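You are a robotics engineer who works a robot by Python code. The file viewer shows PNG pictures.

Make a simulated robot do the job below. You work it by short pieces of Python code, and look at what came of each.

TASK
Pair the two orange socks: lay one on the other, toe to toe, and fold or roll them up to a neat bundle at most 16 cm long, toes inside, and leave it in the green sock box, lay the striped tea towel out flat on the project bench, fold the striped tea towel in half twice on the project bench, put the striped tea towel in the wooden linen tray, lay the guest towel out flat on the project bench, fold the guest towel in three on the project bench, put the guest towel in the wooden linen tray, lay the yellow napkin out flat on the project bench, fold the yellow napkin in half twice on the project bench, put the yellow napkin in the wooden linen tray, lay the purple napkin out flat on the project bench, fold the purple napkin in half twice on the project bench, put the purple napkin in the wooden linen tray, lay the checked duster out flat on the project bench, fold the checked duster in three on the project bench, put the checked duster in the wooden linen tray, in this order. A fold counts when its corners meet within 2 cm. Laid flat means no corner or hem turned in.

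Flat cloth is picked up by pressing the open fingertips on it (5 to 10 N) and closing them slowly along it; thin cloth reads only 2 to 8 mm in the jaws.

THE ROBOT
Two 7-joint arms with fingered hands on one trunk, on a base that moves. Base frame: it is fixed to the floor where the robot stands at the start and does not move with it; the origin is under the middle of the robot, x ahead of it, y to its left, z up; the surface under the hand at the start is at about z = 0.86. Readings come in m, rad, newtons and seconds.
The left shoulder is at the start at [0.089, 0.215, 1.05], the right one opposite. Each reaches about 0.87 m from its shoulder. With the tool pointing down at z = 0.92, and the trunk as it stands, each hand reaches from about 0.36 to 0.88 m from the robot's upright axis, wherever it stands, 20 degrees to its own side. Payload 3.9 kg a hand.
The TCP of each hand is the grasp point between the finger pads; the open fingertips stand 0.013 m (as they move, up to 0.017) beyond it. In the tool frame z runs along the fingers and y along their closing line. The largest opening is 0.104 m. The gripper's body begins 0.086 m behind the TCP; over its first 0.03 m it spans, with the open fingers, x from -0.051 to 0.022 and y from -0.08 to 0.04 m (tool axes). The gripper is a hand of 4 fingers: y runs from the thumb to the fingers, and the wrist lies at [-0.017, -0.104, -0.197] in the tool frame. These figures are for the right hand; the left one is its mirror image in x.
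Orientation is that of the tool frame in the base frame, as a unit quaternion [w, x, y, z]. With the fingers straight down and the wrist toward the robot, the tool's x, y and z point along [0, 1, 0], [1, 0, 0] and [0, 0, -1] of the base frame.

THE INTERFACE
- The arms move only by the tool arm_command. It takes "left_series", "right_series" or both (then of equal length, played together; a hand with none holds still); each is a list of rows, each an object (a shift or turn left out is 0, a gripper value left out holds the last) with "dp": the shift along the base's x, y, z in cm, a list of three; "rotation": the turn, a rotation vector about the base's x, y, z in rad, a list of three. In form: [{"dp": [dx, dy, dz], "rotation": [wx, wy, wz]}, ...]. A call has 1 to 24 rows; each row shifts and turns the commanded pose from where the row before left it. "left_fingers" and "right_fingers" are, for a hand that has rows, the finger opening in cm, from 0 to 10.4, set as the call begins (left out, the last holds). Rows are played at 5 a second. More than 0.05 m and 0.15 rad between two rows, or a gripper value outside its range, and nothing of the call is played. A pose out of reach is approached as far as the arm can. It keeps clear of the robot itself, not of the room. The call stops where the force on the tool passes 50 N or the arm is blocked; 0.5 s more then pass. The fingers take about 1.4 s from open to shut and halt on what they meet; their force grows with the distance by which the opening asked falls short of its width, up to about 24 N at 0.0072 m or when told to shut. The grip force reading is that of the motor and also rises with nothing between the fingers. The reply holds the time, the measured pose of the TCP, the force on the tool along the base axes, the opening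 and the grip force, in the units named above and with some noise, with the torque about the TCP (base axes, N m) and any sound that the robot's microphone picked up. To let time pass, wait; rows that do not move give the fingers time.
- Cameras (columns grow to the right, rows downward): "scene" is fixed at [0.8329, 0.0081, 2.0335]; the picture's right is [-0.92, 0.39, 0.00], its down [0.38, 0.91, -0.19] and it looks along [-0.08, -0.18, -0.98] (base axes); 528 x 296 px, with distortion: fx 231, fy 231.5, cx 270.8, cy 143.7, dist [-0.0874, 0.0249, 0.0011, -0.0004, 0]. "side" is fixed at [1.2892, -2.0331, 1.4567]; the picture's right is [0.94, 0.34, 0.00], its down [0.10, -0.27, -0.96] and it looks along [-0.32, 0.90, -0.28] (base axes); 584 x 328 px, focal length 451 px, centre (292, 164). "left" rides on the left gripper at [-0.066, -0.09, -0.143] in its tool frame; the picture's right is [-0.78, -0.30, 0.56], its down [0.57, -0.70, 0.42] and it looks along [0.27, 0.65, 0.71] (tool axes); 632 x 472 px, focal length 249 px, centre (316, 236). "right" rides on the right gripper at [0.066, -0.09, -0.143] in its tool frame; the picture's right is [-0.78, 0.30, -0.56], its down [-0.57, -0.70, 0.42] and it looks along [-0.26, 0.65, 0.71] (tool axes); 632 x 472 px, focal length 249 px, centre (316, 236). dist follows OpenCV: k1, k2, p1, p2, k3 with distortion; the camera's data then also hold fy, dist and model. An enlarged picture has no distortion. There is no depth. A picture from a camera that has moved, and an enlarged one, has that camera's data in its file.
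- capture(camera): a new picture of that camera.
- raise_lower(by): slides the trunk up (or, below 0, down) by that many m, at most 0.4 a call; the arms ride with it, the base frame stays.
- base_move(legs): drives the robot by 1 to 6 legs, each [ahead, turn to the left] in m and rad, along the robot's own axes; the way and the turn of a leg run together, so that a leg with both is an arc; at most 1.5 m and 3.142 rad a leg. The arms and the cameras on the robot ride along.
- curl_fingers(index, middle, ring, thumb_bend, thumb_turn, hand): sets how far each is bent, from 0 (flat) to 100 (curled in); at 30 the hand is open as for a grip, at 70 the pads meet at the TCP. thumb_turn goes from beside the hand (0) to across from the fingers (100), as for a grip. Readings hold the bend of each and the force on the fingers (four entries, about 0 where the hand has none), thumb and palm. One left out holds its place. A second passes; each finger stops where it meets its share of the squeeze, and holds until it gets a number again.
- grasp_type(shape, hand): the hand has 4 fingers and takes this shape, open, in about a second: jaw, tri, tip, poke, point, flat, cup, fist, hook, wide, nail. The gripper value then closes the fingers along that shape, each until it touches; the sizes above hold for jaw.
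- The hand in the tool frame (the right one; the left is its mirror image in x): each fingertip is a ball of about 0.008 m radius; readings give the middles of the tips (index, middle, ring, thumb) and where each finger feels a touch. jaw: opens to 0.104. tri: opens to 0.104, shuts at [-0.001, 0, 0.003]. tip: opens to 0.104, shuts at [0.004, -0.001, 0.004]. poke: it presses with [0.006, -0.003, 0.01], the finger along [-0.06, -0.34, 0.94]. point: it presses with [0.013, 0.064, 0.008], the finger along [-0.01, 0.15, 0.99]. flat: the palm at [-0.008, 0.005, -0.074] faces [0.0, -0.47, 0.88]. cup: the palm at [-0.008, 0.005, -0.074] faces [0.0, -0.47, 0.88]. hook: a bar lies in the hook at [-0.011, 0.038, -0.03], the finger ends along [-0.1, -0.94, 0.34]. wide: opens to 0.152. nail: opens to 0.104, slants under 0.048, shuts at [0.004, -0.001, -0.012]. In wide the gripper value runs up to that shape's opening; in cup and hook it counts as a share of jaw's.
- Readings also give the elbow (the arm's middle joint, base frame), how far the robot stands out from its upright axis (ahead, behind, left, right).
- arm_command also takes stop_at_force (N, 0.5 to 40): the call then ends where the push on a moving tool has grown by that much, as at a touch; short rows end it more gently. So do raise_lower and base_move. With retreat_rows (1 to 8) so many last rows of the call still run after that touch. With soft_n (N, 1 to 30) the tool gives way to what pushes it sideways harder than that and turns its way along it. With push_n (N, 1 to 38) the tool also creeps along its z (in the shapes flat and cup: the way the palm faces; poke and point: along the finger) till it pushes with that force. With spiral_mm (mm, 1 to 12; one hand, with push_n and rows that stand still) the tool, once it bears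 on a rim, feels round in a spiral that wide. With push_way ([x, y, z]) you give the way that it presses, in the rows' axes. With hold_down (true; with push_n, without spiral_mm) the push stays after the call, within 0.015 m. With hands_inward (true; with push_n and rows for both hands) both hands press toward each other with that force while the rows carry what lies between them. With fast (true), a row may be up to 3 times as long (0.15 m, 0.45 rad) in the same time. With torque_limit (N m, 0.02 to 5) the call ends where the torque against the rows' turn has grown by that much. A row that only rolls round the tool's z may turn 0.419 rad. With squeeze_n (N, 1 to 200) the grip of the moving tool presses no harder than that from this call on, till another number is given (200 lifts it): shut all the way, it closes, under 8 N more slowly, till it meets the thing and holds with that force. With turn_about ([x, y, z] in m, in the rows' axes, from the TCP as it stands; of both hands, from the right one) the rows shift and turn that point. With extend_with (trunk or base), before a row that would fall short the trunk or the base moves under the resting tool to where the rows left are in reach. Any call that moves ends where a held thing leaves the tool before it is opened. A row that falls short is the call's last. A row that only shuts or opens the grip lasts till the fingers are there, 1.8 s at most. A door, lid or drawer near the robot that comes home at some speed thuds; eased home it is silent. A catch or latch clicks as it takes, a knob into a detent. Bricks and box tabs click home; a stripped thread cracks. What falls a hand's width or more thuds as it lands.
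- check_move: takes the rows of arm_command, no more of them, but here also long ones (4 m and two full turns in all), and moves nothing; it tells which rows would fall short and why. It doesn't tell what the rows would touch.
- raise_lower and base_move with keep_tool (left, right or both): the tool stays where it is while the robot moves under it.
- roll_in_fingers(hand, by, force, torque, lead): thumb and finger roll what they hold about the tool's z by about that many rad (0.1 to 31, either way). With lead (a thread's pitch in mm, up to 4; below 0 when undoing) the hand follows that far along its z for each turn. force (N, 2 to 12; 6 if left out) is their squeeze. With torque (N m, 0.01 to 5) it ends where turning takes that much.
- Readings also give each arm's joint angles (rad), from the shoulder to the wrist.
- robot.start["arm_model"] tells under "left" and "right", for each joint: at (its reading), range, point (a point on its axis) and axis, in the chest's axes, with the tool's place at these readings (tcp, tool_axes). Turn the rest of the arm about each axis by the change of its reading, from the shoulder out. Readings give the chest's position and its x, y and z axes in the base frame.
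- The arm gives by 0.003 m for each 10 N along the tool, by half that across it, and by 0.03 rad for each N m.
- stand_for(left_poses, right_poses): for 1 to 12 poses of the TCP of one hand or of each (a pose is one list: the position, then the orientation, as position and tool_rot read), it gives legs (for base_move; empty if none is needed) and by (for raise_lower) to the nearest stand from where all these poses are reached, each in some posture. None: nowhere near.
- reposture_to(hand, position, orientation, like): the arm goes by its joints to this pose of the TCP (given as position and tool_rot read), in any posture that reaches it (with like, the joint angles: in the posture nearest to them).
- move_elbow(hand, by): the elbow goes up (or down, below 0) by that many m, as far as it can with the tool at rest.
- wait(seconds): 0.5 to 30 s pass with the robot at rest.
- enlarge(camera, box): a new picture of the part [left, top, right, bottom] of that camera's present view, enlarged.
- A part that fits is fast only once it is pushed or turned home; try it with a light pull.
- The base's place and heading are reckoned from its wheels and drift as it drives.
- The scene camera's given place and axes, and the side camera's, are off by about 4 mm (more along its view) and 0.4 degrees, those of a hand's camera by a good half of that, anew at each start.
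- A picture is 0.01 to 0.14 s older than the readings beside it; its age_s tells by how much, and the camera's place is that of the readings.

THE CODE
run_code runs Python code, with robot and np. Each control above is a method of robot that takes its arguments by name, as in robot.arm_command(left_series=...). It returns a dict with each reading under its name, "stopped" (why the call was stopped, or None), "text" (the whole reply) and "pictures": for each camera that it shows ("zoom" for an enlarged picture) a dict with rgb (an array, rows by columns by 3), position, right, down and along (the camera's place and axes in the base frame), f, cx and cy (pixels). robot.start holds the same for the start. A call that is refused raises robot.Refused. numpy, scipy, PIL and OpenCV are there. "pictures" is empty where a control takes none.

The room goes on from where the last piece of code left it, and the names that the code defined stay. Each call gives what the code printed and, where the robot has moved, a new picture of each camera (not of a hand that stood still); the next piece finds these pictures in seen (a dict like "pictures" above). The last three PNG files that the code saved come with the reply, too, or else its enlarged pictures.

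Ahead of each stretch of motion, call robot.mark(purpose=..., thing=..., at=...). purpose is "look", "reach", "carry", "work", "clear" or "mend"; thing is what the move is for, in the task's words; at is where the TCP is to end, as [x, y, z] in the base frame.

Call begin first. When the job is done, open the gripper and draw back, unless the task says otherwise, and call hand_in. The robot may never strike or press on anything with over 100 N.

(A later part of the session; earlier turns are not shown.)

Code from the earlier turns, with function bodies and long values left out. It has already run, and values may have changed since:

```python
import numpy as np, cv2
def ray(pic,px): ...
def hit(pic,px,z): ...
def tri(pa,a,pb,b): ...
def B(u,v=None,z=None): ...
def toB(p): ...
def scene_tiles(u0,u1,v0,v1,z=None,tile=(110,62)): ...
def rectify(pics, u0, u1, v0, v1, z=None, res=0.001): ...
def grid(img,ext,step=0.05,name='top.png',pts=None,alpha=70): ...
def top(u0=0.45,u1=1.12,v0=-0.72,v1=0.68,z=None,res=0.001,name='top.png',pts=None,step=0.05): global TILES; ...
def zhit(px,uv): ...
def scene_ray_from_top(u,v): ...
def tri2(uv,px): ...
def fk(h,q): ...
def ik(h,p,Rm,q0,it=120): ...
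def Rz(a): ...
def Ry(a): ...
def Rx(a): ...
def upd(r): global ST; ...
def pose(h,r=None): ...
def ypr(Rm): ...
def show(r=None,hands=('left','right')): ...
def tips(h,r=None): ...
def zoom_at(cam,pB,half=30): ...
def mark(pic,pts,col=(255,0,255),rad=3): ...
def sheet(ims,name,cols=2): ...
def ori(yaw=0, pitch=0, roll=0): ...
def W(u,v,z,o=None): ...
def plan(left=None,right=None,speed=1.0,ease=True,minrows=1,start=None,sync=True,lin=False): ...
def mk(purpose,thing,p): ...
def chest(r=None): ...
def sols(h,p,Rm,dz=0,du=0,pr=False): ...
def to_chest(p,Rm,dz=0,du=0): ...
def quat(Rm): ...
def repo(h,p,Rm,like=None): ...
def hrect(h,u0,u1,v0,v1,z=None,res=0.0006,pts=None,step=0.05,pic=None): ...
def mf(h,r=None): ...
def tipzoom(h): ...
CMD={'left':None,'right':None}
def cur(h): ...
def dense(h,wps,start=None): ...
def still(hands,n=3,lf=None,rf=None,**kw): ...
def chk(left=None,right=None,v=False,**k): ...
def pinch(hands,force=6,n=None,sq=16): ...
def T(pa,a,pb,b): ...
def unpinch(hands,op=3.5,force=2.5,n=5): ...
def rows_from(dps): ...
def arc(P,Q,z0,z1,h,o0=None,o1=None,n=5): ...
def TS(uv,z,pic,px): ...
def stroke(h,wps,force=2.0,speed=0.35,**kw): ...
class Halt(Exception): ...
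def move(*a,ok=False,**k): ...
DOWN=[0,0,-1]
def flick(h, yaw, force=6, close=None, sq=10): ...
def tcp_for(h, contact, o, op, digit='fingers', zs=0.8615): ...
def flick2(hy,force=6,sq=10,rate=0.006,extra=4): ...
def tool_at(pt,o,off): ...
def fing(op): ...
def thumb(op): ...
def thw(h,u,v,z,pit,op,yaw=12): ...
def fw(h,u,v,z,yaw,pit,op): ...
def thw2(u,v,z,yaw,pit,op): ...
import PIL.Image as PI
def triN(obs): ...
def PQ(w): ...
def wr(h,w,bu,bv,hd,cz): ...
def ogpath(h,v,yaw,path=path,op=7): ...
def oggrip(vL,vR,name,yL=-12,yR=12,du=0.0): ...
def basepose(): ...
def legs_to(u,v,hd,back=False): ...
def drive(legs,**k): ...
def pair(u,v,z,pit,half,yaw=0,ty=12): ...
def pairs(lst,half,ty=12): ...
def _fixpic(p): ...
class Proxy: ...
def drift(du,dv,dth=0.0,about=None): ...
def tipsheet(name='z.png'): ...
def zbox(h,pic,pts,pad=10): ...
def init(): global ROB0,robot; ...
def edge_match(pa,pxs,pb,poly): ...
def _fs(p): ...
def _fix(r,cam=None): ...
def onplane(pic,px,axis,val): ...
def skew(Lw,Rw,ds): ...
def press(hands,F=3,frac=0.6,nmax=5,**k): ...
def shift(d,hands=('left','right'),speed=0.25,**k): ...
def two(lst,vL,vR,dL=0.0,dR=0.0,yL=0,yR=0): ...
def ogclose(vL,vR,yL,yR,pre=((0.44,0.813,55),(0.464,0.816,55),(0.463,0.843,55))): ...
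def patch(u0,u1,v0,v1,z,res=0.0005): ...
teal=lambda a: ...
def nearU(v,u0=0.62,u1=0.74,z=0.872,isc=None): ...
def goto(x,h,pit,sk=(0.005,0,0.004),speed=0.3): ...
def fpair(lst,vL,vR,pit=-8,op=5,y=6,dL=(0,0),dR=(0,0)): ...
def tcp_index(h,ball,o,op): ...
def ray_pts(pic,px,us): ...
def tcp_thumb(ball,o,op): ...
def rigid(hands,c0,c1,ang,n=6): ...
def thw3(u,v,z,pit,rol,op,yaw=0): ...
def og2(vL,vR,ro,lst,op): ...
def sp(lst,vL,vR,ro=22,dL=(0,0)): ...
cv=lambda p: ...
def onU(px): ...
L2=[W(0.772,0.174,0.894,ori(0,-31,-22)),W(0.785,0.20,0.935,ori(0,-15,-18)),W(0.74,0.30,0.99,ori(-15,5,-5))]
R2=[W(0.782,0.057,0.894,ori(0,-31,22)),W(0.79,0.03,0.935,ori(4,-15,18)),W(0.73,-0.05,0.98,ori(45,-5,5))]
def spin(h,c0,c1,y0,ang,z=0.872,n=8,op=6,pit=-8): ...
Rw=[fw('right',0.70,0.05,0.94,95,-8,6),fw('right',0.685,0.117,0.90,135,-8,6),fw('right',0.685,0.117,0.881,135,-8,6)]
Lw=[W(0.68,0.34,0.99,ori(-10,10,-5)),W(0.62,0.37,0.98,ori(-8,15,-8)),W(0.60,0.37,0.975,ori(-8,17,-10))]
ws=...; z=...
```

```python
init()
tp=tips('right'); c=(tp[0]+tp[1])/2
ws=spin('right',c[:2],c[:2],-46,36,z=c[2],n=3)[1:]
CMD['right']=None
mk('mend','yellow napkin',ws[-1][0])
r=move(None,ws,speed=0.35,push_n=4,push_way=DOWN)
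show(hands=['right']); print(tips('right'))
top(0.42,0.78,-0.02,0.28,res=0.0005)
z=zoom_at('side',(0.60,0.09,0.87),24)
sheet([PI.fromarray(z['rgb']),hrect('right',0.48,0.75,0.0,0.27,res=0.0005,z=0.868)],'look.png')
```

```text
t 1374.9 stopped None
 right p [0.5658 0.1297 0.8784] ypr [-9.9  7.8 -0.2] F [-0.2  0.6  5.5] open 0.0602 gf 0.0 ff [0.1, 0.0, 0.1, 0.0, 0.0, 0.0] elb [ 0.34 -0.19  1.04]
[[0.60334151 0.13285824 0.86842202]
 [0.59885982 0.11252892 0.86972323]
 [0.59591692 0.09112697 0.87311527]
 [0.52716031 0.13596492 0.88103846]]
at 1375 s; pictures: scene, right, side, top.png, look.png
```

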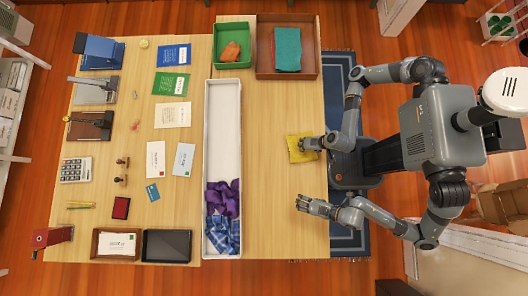

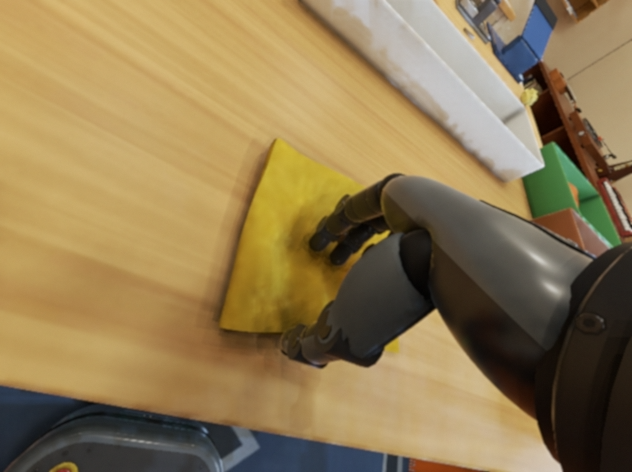

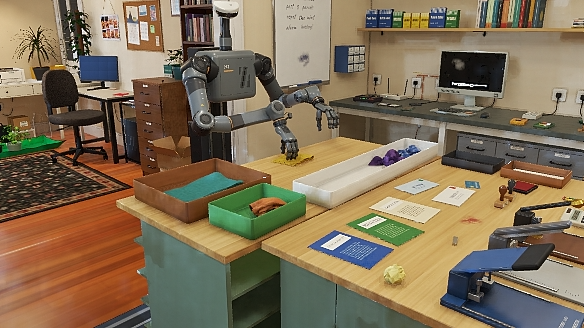

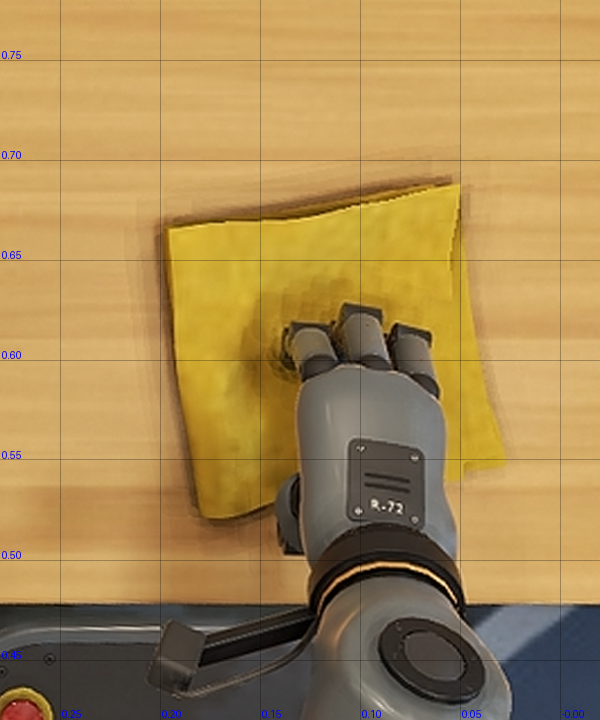

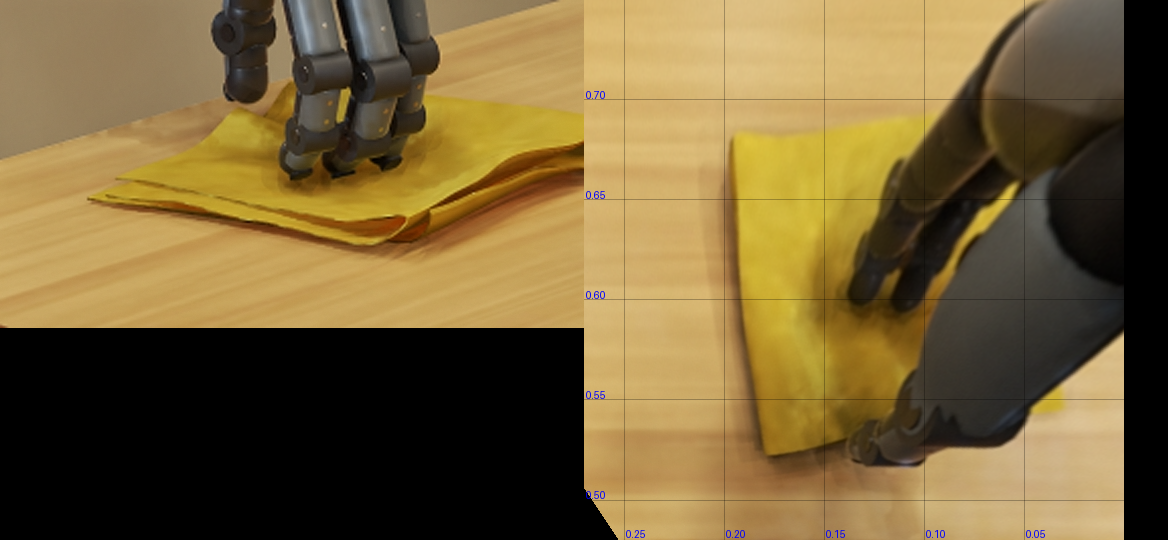

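```python
init()
tp=tips('right'); c=(tp[0]+tp[1])/2
ws=spin('right',c[:2],c[:2]+np.array([0,-0.004]),-10,30,z=c[2],n=3)[1:]
CMD['right']=None
mk('mend','yellow napkin',ws[-1][0])
r=move(None,ws,speed=0.25,push_n=4,push_way=DOWN)
show(hands=['right']); print(tips('right'))
top(0.42,0.78,-0.02,0.28,res=0.0005)
z=zoom_at('side',(0.60,0.07,0.87),20)
sheet([PI.fromarray(z['rgb']),hrect('right',0.48,0.75,0.0,0.27,res=0.0005,z=0.868),hrect('left',0.48,0.75,0.0,0.27,res=0.0005,z=0.868)],'look.png')
```

```text
t 1378.4 stopped None
 right p [0.5638 0.1051 0.8799] ypr [19.7  8.3  0.1] F [ 0.1 -1.1  4.4] open 0.0608 gf 0.1 ff [0.1, 0.0, 0.1, 0.0, 0.0, 0.0] elb [ 0.33 -0.25  1.07]
[[0.59559025 0.12719668 0.87003504]
 [0.60265052 0.10667519 0.87033683]
 [0.60898057 0.08641722 0.87416244]
 [0.52713613 0.09157331 0.88285684]]
at 1378 s; pictures: scene, right, side, top.png, look.png
```

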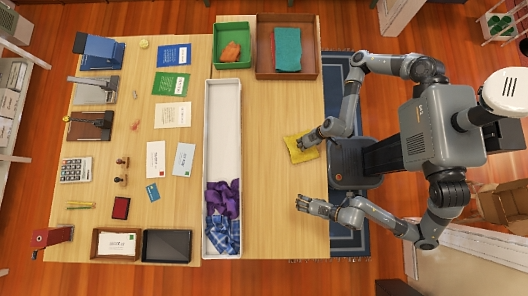

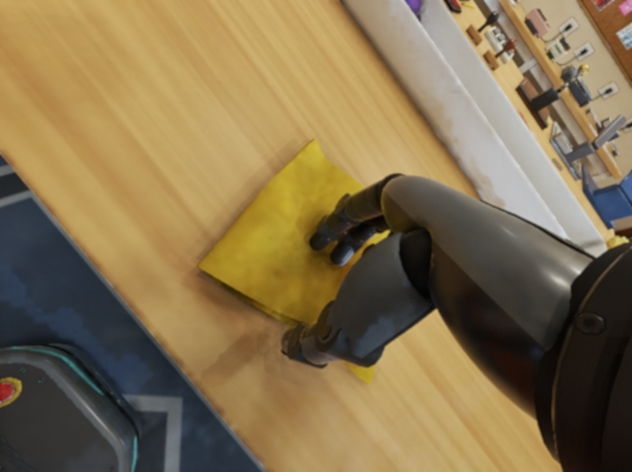

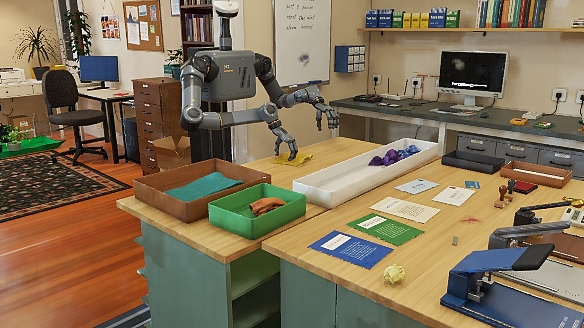

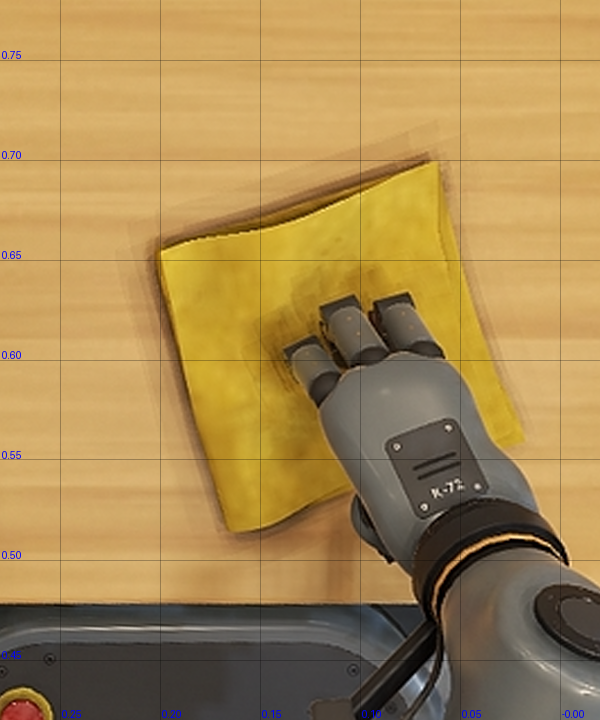

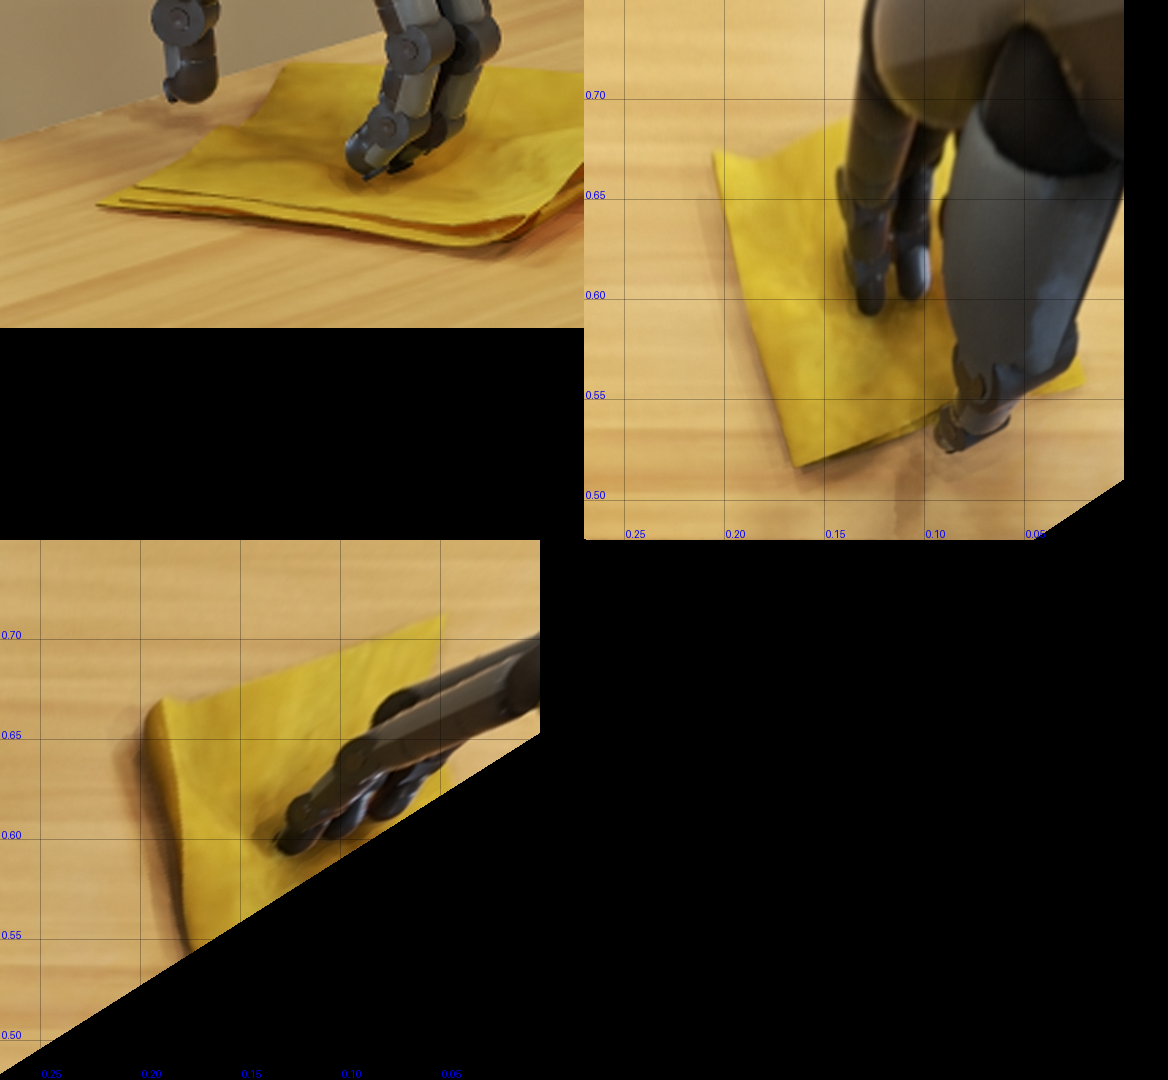

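```python
init()
z=zoom_at('side',(0.56,0.03,0.867),6); zr=zoom_at('right',(0.558,0.03,0.866),30)
sheet([PI.fromarray(z['rgb']).crop((140,70,440,240)).resize((900,510),PI.LANCZOS),PI.fromarray(zr['rgb'])],'look.png')
```

```text
at 1378 s; pictures: look.png
```

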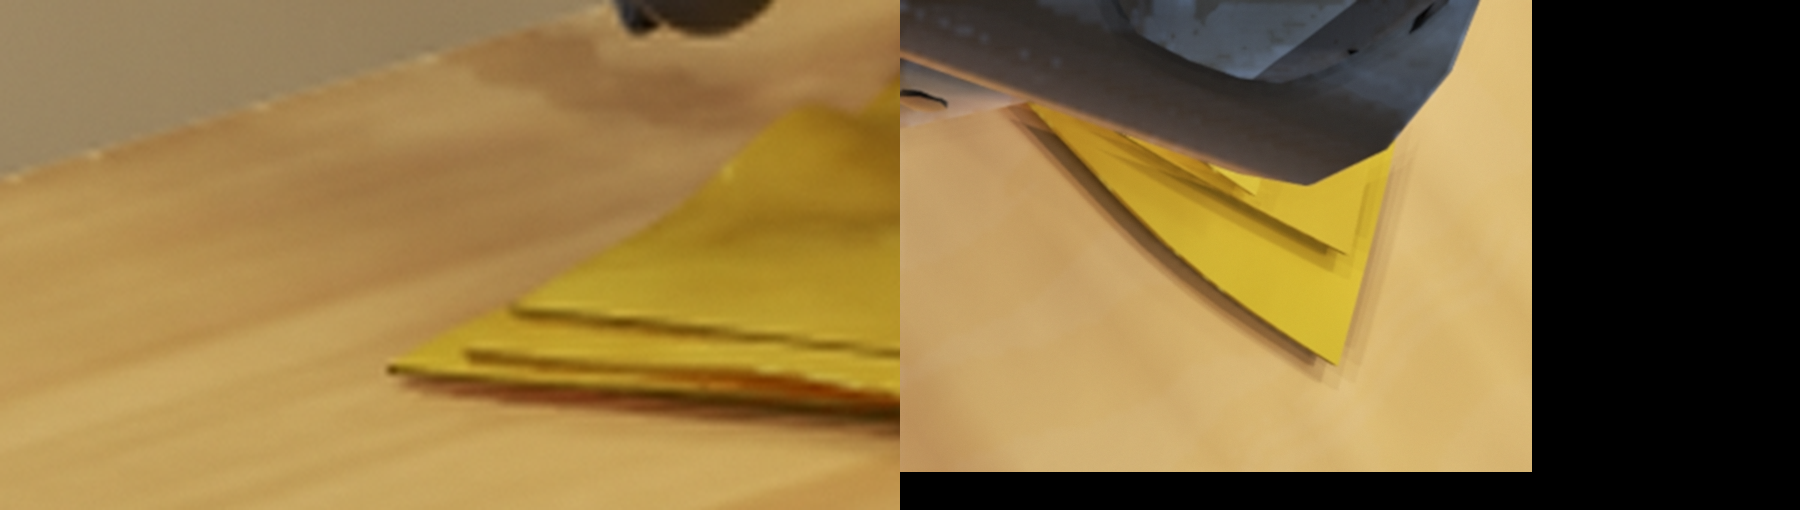

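```python
init()
cs=lambda p:(140+p[0]/3,70+p[1]/3)
P=[T(z,cs(a),zr,b) for a,b in (((388,368),(440,364)),((463,352),(448,253)),((508,310),(359,194)))]
print(P); P=[p[0] for p in P]
print([round(float(np.linalg.norm(P[i]-P[j])),4) for i,j in ((0,1),(0,2),(1,2))])
```

```text
[(array([0.561, 0.016, 0.864]), np.float64(0.0012)), (array([0.566, 0.021, 0.866]), np.float64(0.0011)), (array([0.562, 0.031, 0.867]), np.float64(0.0009))]
[0.0073, 0.0153, 0.0108]
at 1378 s; pictures: none, as the robot has not moved
```

```python
init()
CMD['left']=CMD['right']=None
p,R=pose('right')
Rw=[W(p[0],p[1],0.90,R),fw('right',0.64,0.095,0.905,70,-8,6),fw('right',0.666,0.091,0.895,105,-8,6),fw('right',0.666,0.091,0.878,105,-8,6)]
Lw=[W(0.58,0.33,0.96,ori(-5,10,-5)),fw('left',0.55,0.22,0.92,0,-4,6),fw('left',0.547,0.142,0.895,5,-8,6),fw('left',0.547,0.142,0.878,5,-8,6)]
def rig_ws(w,c0,c1,ang,n=6):
    p,R=w; out=[]
    for i in range(1,n+1):
        f=i/n; Q=Rz(ang*f); c=np.array([*(np.array(c0)*(1-f)+np.array(c1)*f),0.0]); out.append(W(*(c+Q@(p-np.array([*c0,0.0]))),Q@R))
    return out
L2=rig_ws(Lw[-1],(0.608,0.111),(0.595,0.125),-107); R2=rig_ws(Rw[-1],(0.608,0.111),(0.595,0.125),-107)
L2.append(W(*(L2[-1][0]+[-0.072,0,0]),L2[-1][1])); R2.append(W(*(R2[-1][0]+[-0.072,0,0]),R2[-1][1]))
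if chk(Lw+L2,Rw+R2):
    mk('reach','yellow napkin',Rw[-1][0])
    r=move(Lw,Rw,speed=0.55,lf=6)
    press(['left','right'],3.5)
    print(tips('left'),tips('right'))
    Lq,Rq=rigid(['left','right'],(0.608,0.111),(0.595,0.125),-107)
    mk('carry','yellow napkin',Rq[-1][0])
    r=move(Lq,Rq,speed=0.8,push_n=3.5,push_way=DOWN)
    show(); print(tips('left'),tips('right'))
    top(0.42,0.78,-0.02,0.28,res=0.0005)
    z=zoom_at('side',(0.58,0.11,0.87),24)
    sheet([PI.fromarray(z['rgb']),hrect('right',0.46,0.73,0.0,0.27,res=0.0005,z=0.866),hrect('left',0.46,0.73,0.0,0.27,res=0.0005,z=0.866)],'look.png')
```

```text
press [([0.5092, 0.1383, 0.8798], 4.0), ([0.6741, 0.054, 0.8798], 4.1)]
[[0.54520611 0.13122992 0.8696066 ]
 [0.54521786 0.1521109  0.87067647]
 [0.54434644 0.1750402  0.87475538]
 [0.4698123  0.13455246 0.88174638]] [[0.65560761 0.08631201 0.86994961]
 [0.67568248 0.09291797 0.87071798]
 [0.69639433 0.09751164 0.87459197]
 [0.68452343 0.0162677  0.88228576]]
t 1390.9 stopped None
 left  p [0.6476 0.2116 0.8802] ypr [-102.     7.4   -0.2] F [-1.4  0.1  3.8] open 0.0605 gf 0.1 ff [0.0, 0.1, 0.0, 0.0, 0.0, 0.1] elb [0.37 0.46 1.09]
 right p [0.5236 0.0786 0.8806] ypr [-1.6  7.4 -0.1] F [ 0.6 -0.9  3.8] open 0.0601 gf 0.1 ff [0.0, 0.1, 0.0, 0.0, 0.0, 0.1] elb [ 0.28 -0.24  1.03]
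[[0.63030571 0.1782847  0.87088414]
 [0.65047353 0.17311989 0.87122109]
 [0.67266545 0.16732822 0.87535937]
 [0.65548726 0.25041871 0.88201894]] [[0.56024123 0.08775606 0.87159931]
 [0.5605324  0.06593922 0.87162509]
 [0.5590268  0.04478088 0.87551713]
 [0.48450958 0.07930767 0.88298535]]
at 1391 s; pictures: scene, right, left, side, top.png, look.png
```

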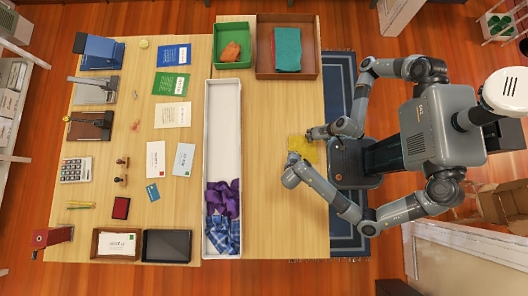

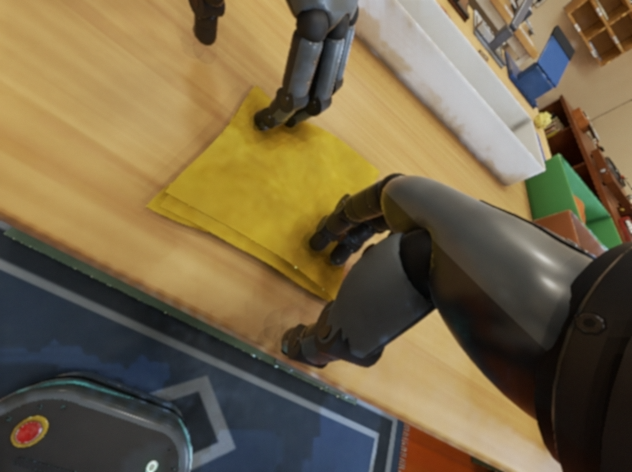

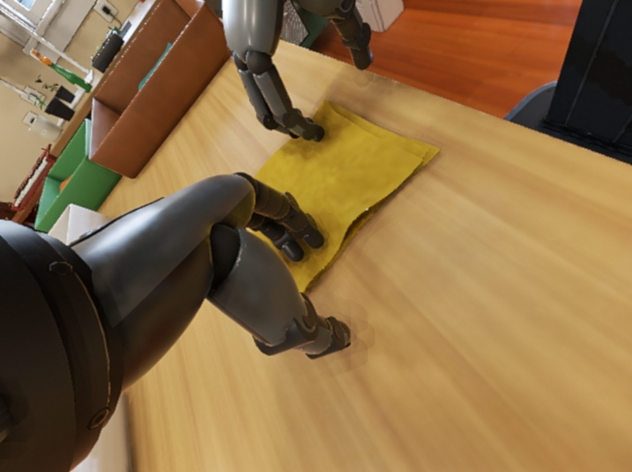

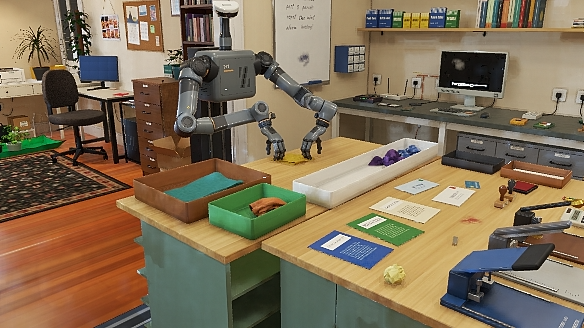

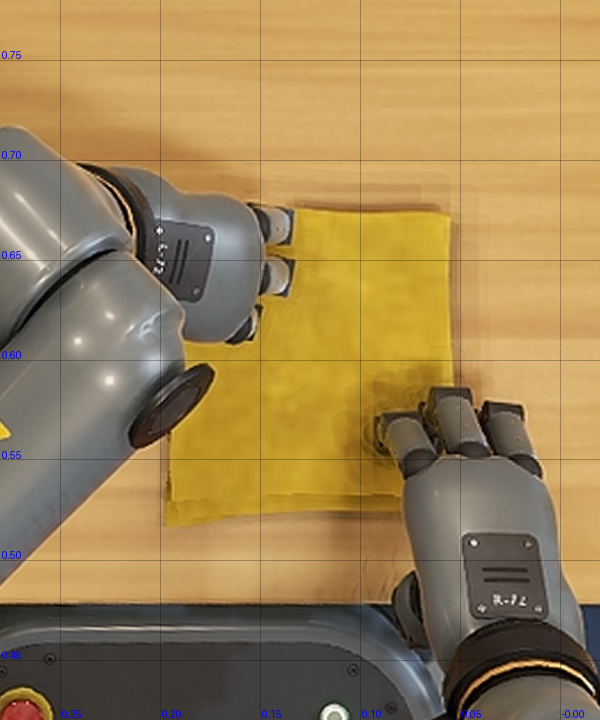

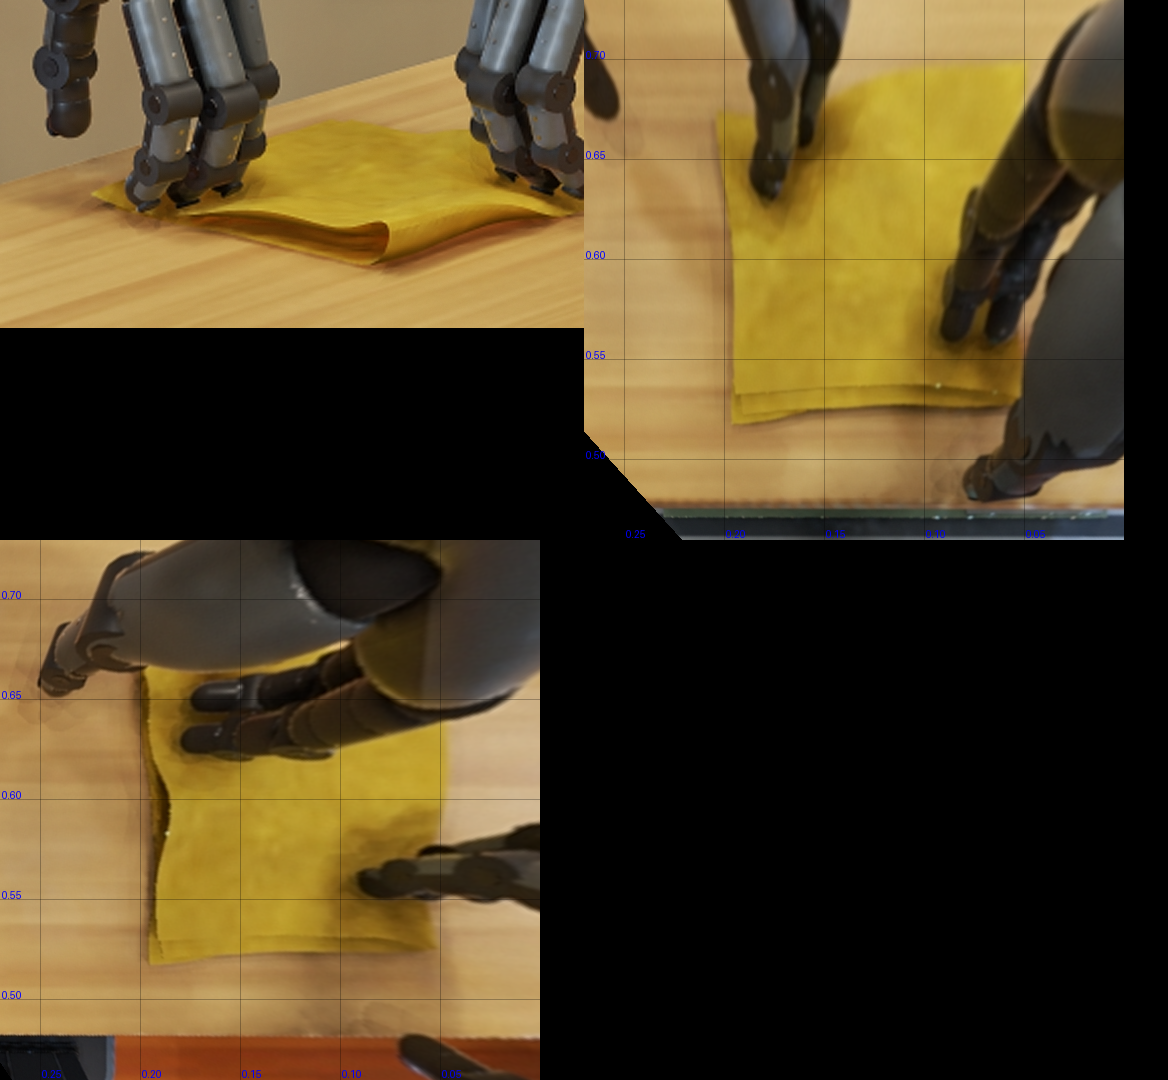

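```python
init()
CMD['left']=CMD['right']=None
p,R=pose('right')
Rw=[W(p[0],p[1]+0.005,0.897,R),fw('right',0.548,0.160,0.892,15,-8,6),fw('right',0.550,0.172,0.877,15,-8,6)]
if chk(None,Rw):
    mk('mend','yellow napkin',Rw[-1][0])
    still(['left'],3,push_n=7,push_way=DOWN,hold_down=True)
    r=move(None,Rw,speed=0.5)
    press(['right'],3)
    print(tips('right'))
    shift((-0.012,0,0),hands=['right'],speed=0.1,push_n=3,push_way=DOWN)
    show(); print(tips('right'))
    sheet([hrect('right',0.48,0.68,0.07,0.27,res=0.0004,z=0.866),hrect('left',0.48,0.68,0.07,0.27,res=0.0004,z=0.866)],'look.png')
    top(0.42,0.78,-0.02,0.28,res=0.0005)
```

```text
press [([0.5148, 0.1618, 0.8822], 2.0)]
[[0.54764175 0.18081978 0.87325587]
 [0.5535927  0.16015597 0.87249212]
 [0.55828172 0.13946466 0.8763616 ]
 [0.47715452 0.15123667 0.88533313]]
t 1398.2 stopped None
 left  p [0.6495 0.2101 0.8796] ypr [-102.     7.3   -0.2] F [-2.1  0.3  7.9] open 0.0609 gf 0.0 ff [0.1, 0.1, 0.0, 0.0, 0.0, 0.0] elb [0.37 0.46 1.09]
 right p [0.5011 0.1633 0.8807] ypr [15.   8.5 -0. ] F [1.  0.8 2.2] open 0.0616 gf 0.0 ff [0.0, 0.0, 0.0, 0.0, 0.0, 0.0] elb [ 0.31 -0.19  1.03]
[[0.53561758 0.18207141 0.87031693]
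 [0.53917399 0.16231827 0.87188705]
 [0.54462434 0.14100288 0.8748616 ]
 [0.46349715 0.15277488 0.88383313]]
at 1398 s; pictures: scene, right, side, look.png, top.png
```

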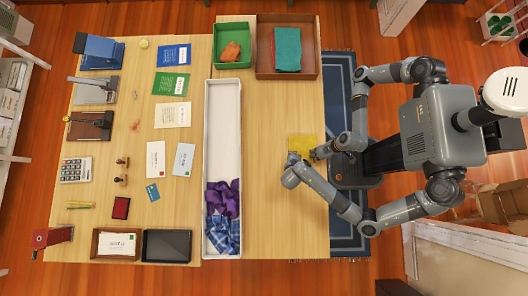

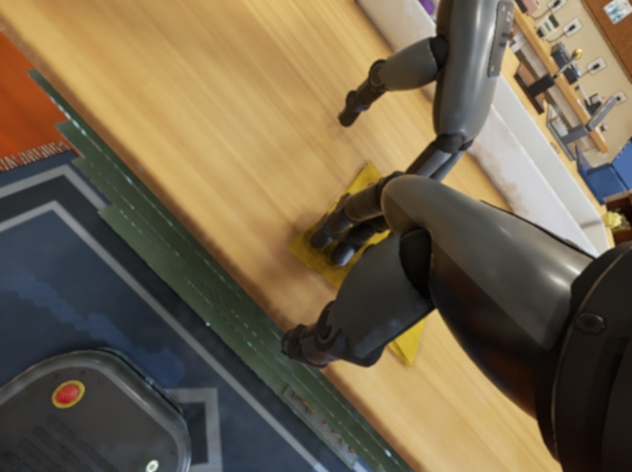

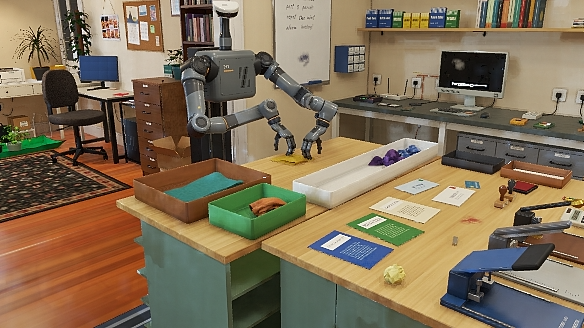

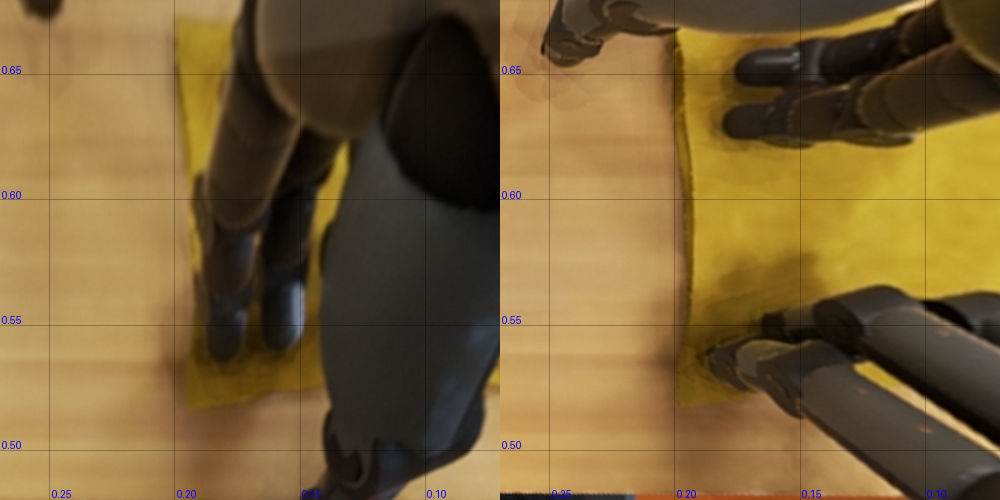

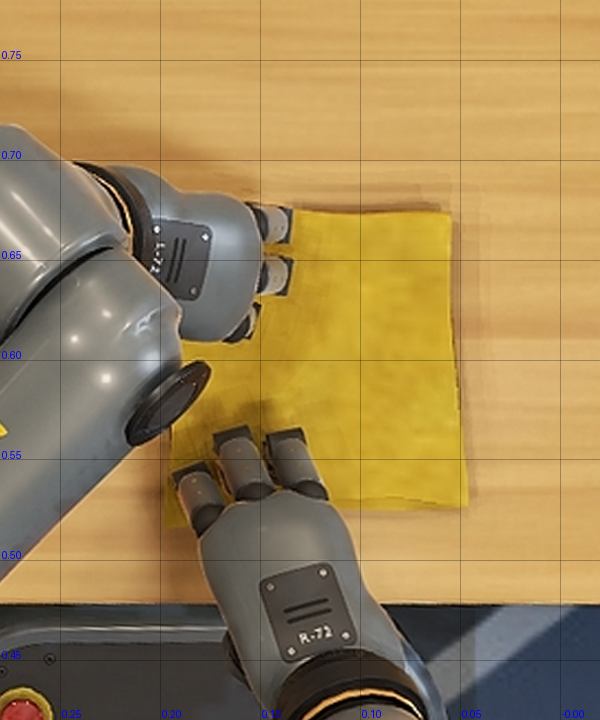

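```python
init()
mk('carry','yellow napkin',(0.456,0.163,0.88))
shift((-0.046,0,0),speed=0.35,push_n=3.5,push_way=DOWN)
CMD['left']=CMD['right']=None
p,R=pose('right')
r=move(None,[W(p[0],p[1],0.90,R),thw3(0.404,0.075,0.905,5,8,6)],speed=0.6)
shift((-0.026,0,0),hands=['left'],speed=0.3,push_n=3.5,push_way=DOWN)
show(); print(tips('left'))
top(0.40,0.70,-0.02,0.28,res=0.0005)
sheet([hrect('right',0.42,0.62,0.03,0.23,res=0.0004,z=0.862),hrect('left',0.42,0.62,0.03,0.23,res=0.0004,z=0.862)],'look.png')
```

```text
t 1402.1 stopped None
 left  p [0.5784 0.2124 0.8794] ypr [-1.015e+02  7.700e+00 -1.000e-01] F [-0.1  0.4  2.1] open 0.0598 gf 0.2 ff [0.1, 0.1, 0.1, 0.0, 0.0, 0.0] elb [0.33 0.5  1.07]
 right p [0.4416 0.0754 0.9098] ypr [ 0.2 -4.9  7.8] F [ 1.1 -0.8 -0.9] open 0.0606 gf 0.0 ff [0.1, 0.0, 0.0, 0.0, 0.0, 0.0] elb [ 0.21 -0.29  1.05]
[[0.56090622 0.17904034 0.87101493]
 [0.58263044 0.17446492 0.87126742]
 [0.60384233 0.16835857 0.8744326 ]
 [0.58597167 0.25127807 0.8813944 ]]
at 1402 s; pictures: scene, right, left, side, top.png, look.png
```

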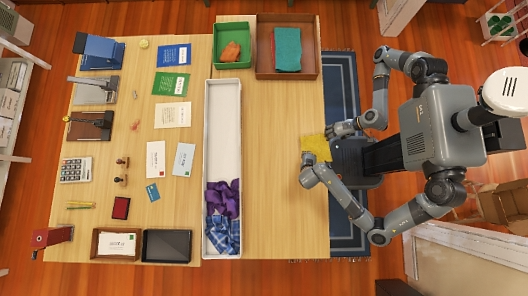

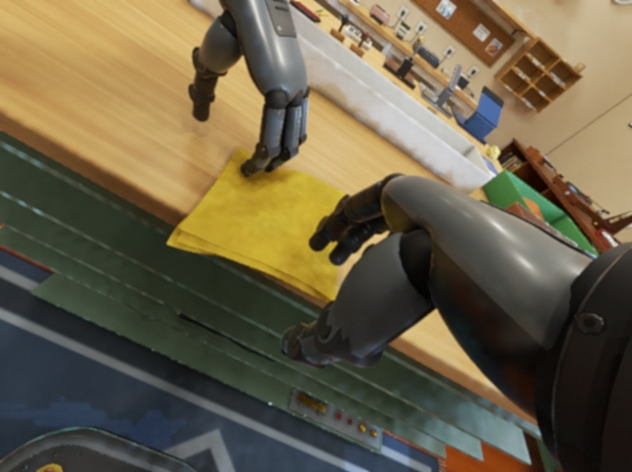

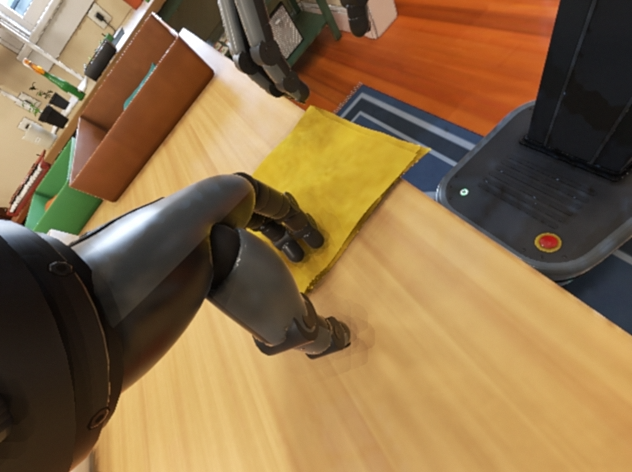

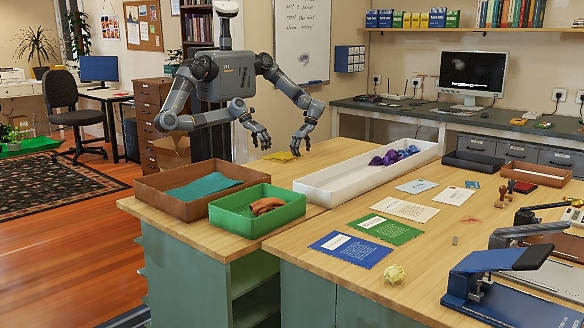

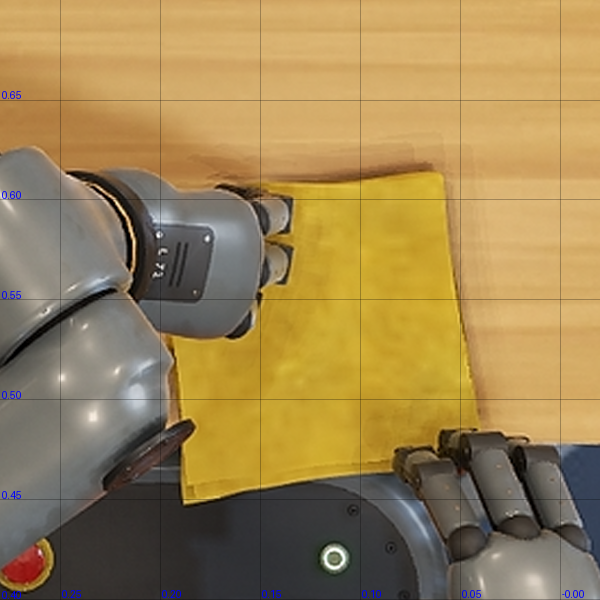

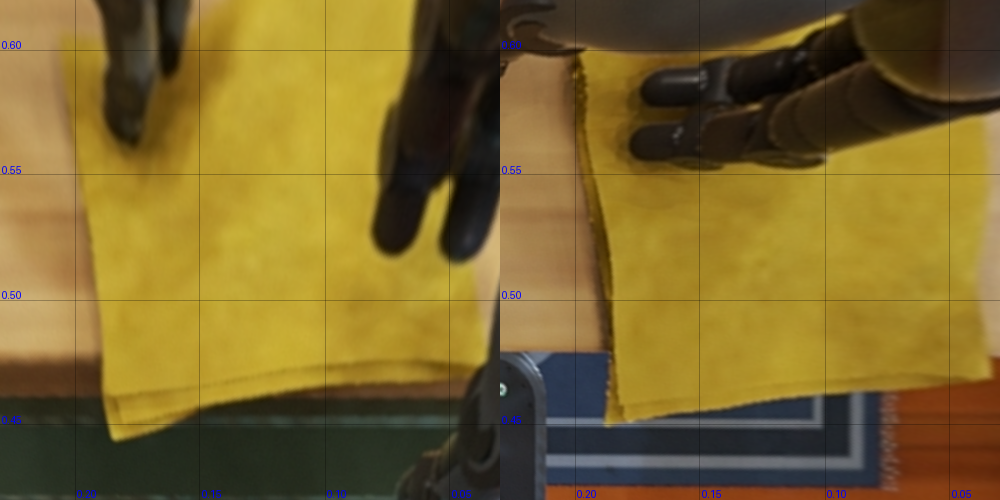

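```python
init()
CMD['right']=None
mk('carry','yellow napkin',(0.455,0.075,0.88))
r=move(None,[fw('right',0.505,0.075,0.895,0,-6,6),fw('right',0.511,0.075,0.877,0,-8,6)],speed=0.5)
press(['right'],3)
shift((-0.021,0.003,0),hands=['right'],speed=0.25,push_n=3,push_way=DOWN)
CMD['left']=CMD['right']=None
p,R=pose('left'); q,Q=pose('right')
vL,vR=0.175,0.068
pR=[(0.405,0.07,0.905,5,8),(0.402,0.062,0.882,20,15),(0.401,vR,0.838,42,22),(0.44,vR,0.809,54,22),(0.468,vR,0.812,55,22)]
pL=[(0.50,0.29,0.93,12,-8,-45),(0.41,0.24,0.89,25,-18,-8),(0.401,vL+0.005,0.838,42,-22,0),(0.44,vL,0.809,54,-22,0),(0.468,vL,0.812,55,-22,0)]
Rw=[W(q[0],q[1],0.90,Q)]+[thw3(u,v,z_,p_,ro,7) for u,v,z_,p_,ro in pR]; Lw=[W(p[0],p[1]+0.005,0.905,R)]+[thw3(u,v,z_,p_,ro,7,y) for u,v,z_,p_,ro,y in pL]
if chk(Lw,Rw):
    mk('reach','yellow napkin',Rw[-1][0])
    r=move(Lw,Rw,speed=0.65,lf=7,rf=7)
    show(); print(tips('left'),tips('right'))
    zl=zoom_at('left',(0.465,vL-0.03,0.85),130); zr=zoom_at('right',(0.465,vR+0.03,0.85),130)
    z=zoom_at('side',(0.47,0.08,0.86),14)
    sheet([PI.fromarray(x['rgb']) for x in (zl,zr,z)],'look.png')
    top(0.40,0.70,-0.02,0.28,res=0.0005)
```

```text
press [([0.4729, 0.074, 0.8794], 2.4)]
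t 1414.7 stopped None
 left  p [0.4897 0.1745 0.8479] ypr [ -0.3 -54.8 -21.7] F [0.1 0.3 0.3] open 0.0702 gf 0.0 ff [0.0, 0.0, 0.0, 0.0, 0.0, 0.1] elb [-0.01  0.35  1.03]
 right p [0.4902 0.0666 0.8503] ypr [ -0.4 -54.4  22.2] F [ 0.4 -0.5  0. ] open 0.0706 gf 0.1 ff [0.1, 0.0, 0.0, 0.1, 0.0, 0.0] elb [ 0.19 -0.29  1.05]
[[0.51441485 0.16330045 0.8837747 ]
 [0.52068269 0.18280346 0.87867991]
 [0.5240899  0.20539478 0.87634902]
 [0.46634432 0.17413416 0.80978183]] [[0.5144391  0.07839249 0.88561568]
 [0.52118632 0.05754578 0.88140862]
 [0.52536493 0.03679136 0.87830322]
 [0.46649799 0.06762119 0.81337213]]
at 1415 s; pictures: scene, right, left, side, look.png, top.png
```

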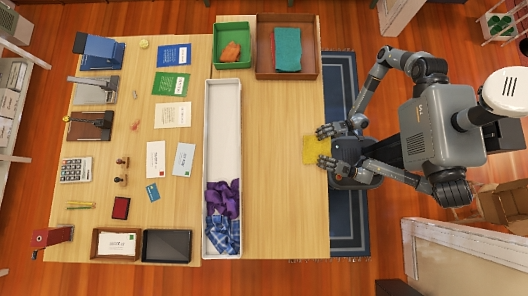

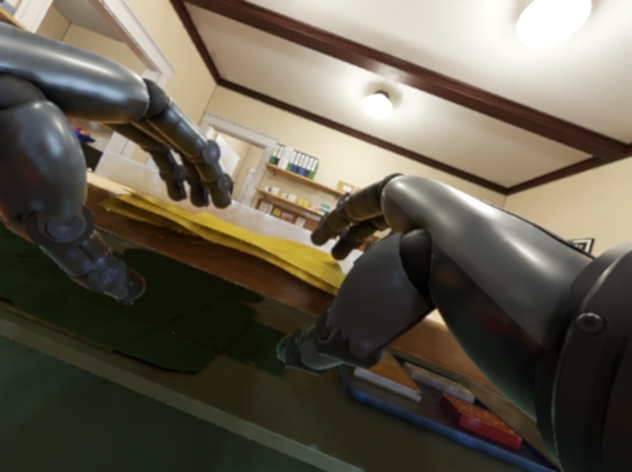

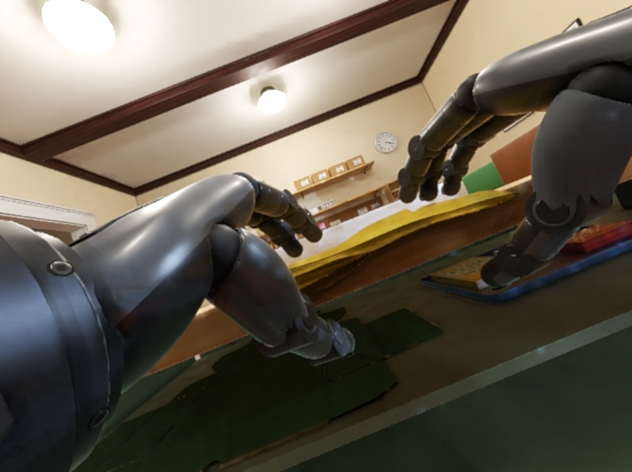

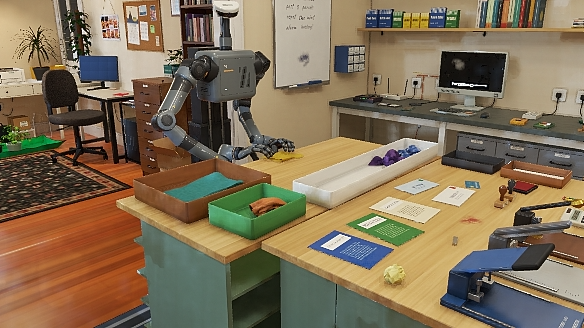

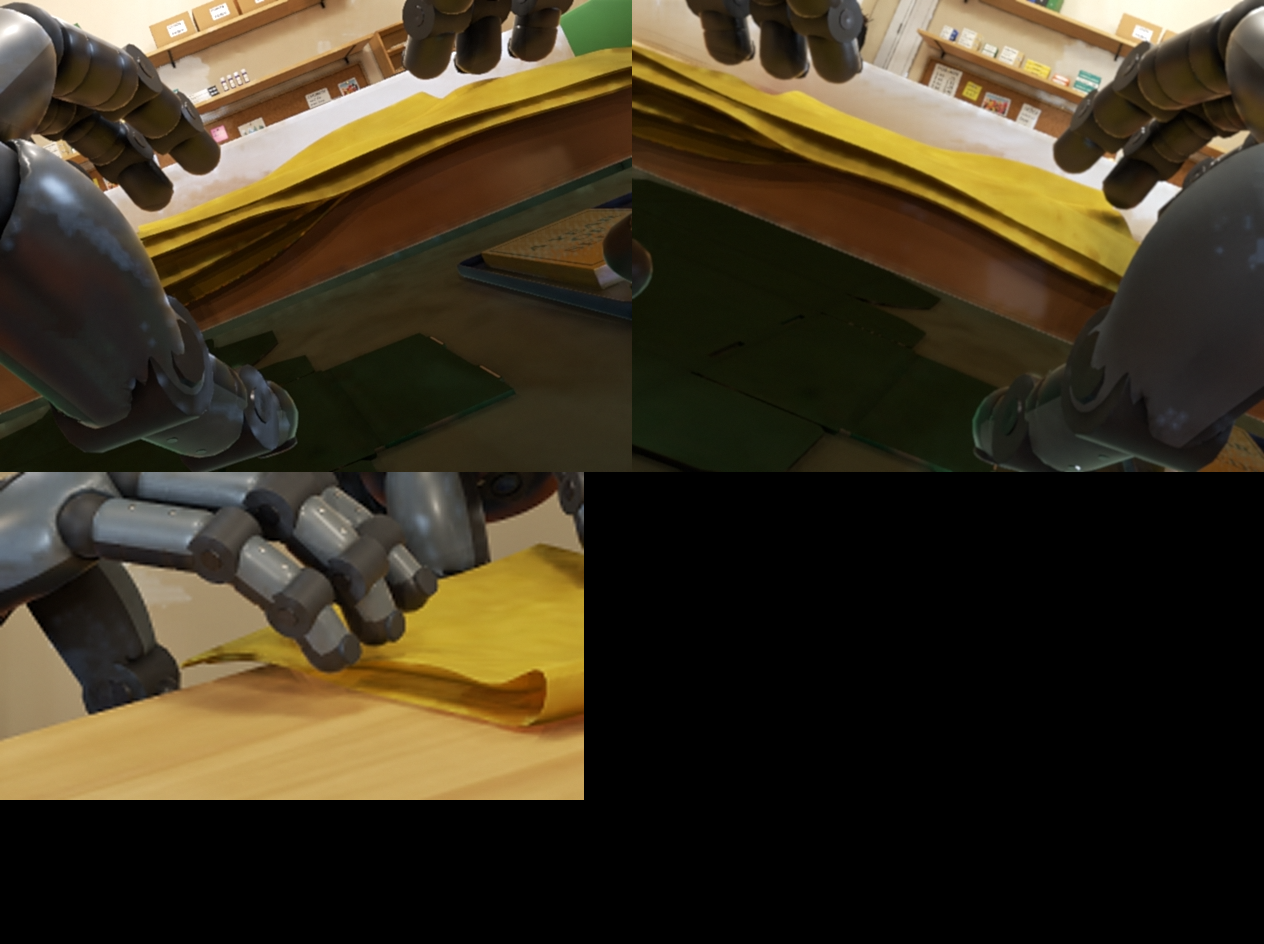

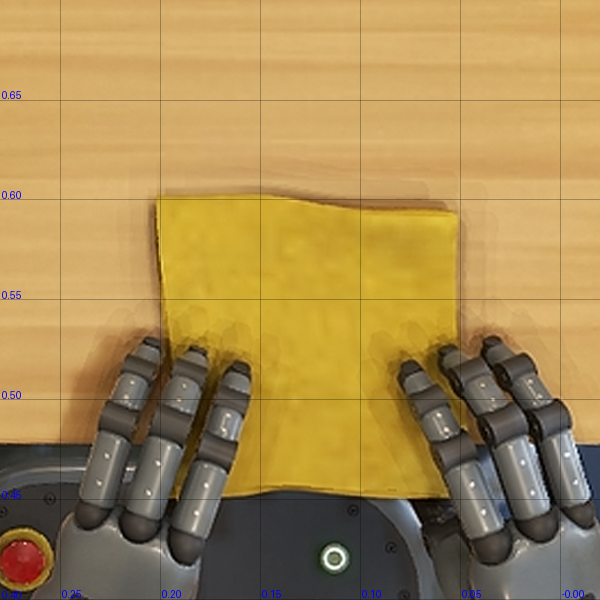

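```python
init()
show()
```

```text
t 1414.7 stopped None
 left  p [0.4897 0.1745 0.8479] ypr [ -0.3 -54.8 -21.7] F [0.1 0.3 0.3] open 0.0702 gf 0.0 ff [0.0, 0.0, 0.0, 0.0, 0.0, 0.1] elb [-0.01  0.35  1.03]
 right p [0.4902 0.0666 0.8503] ypr [ -0.4 -54.4  22.2] F [ 0.4 -0.5  0. ] open 0.0706 gf 0.1 ff [0.1, 0.0, 0.0, 0.1, 0.0, 0.0] elb [ 0.19 -0.29  1.05]
at 1415 s; pictures: none, as the robot has not moved
```

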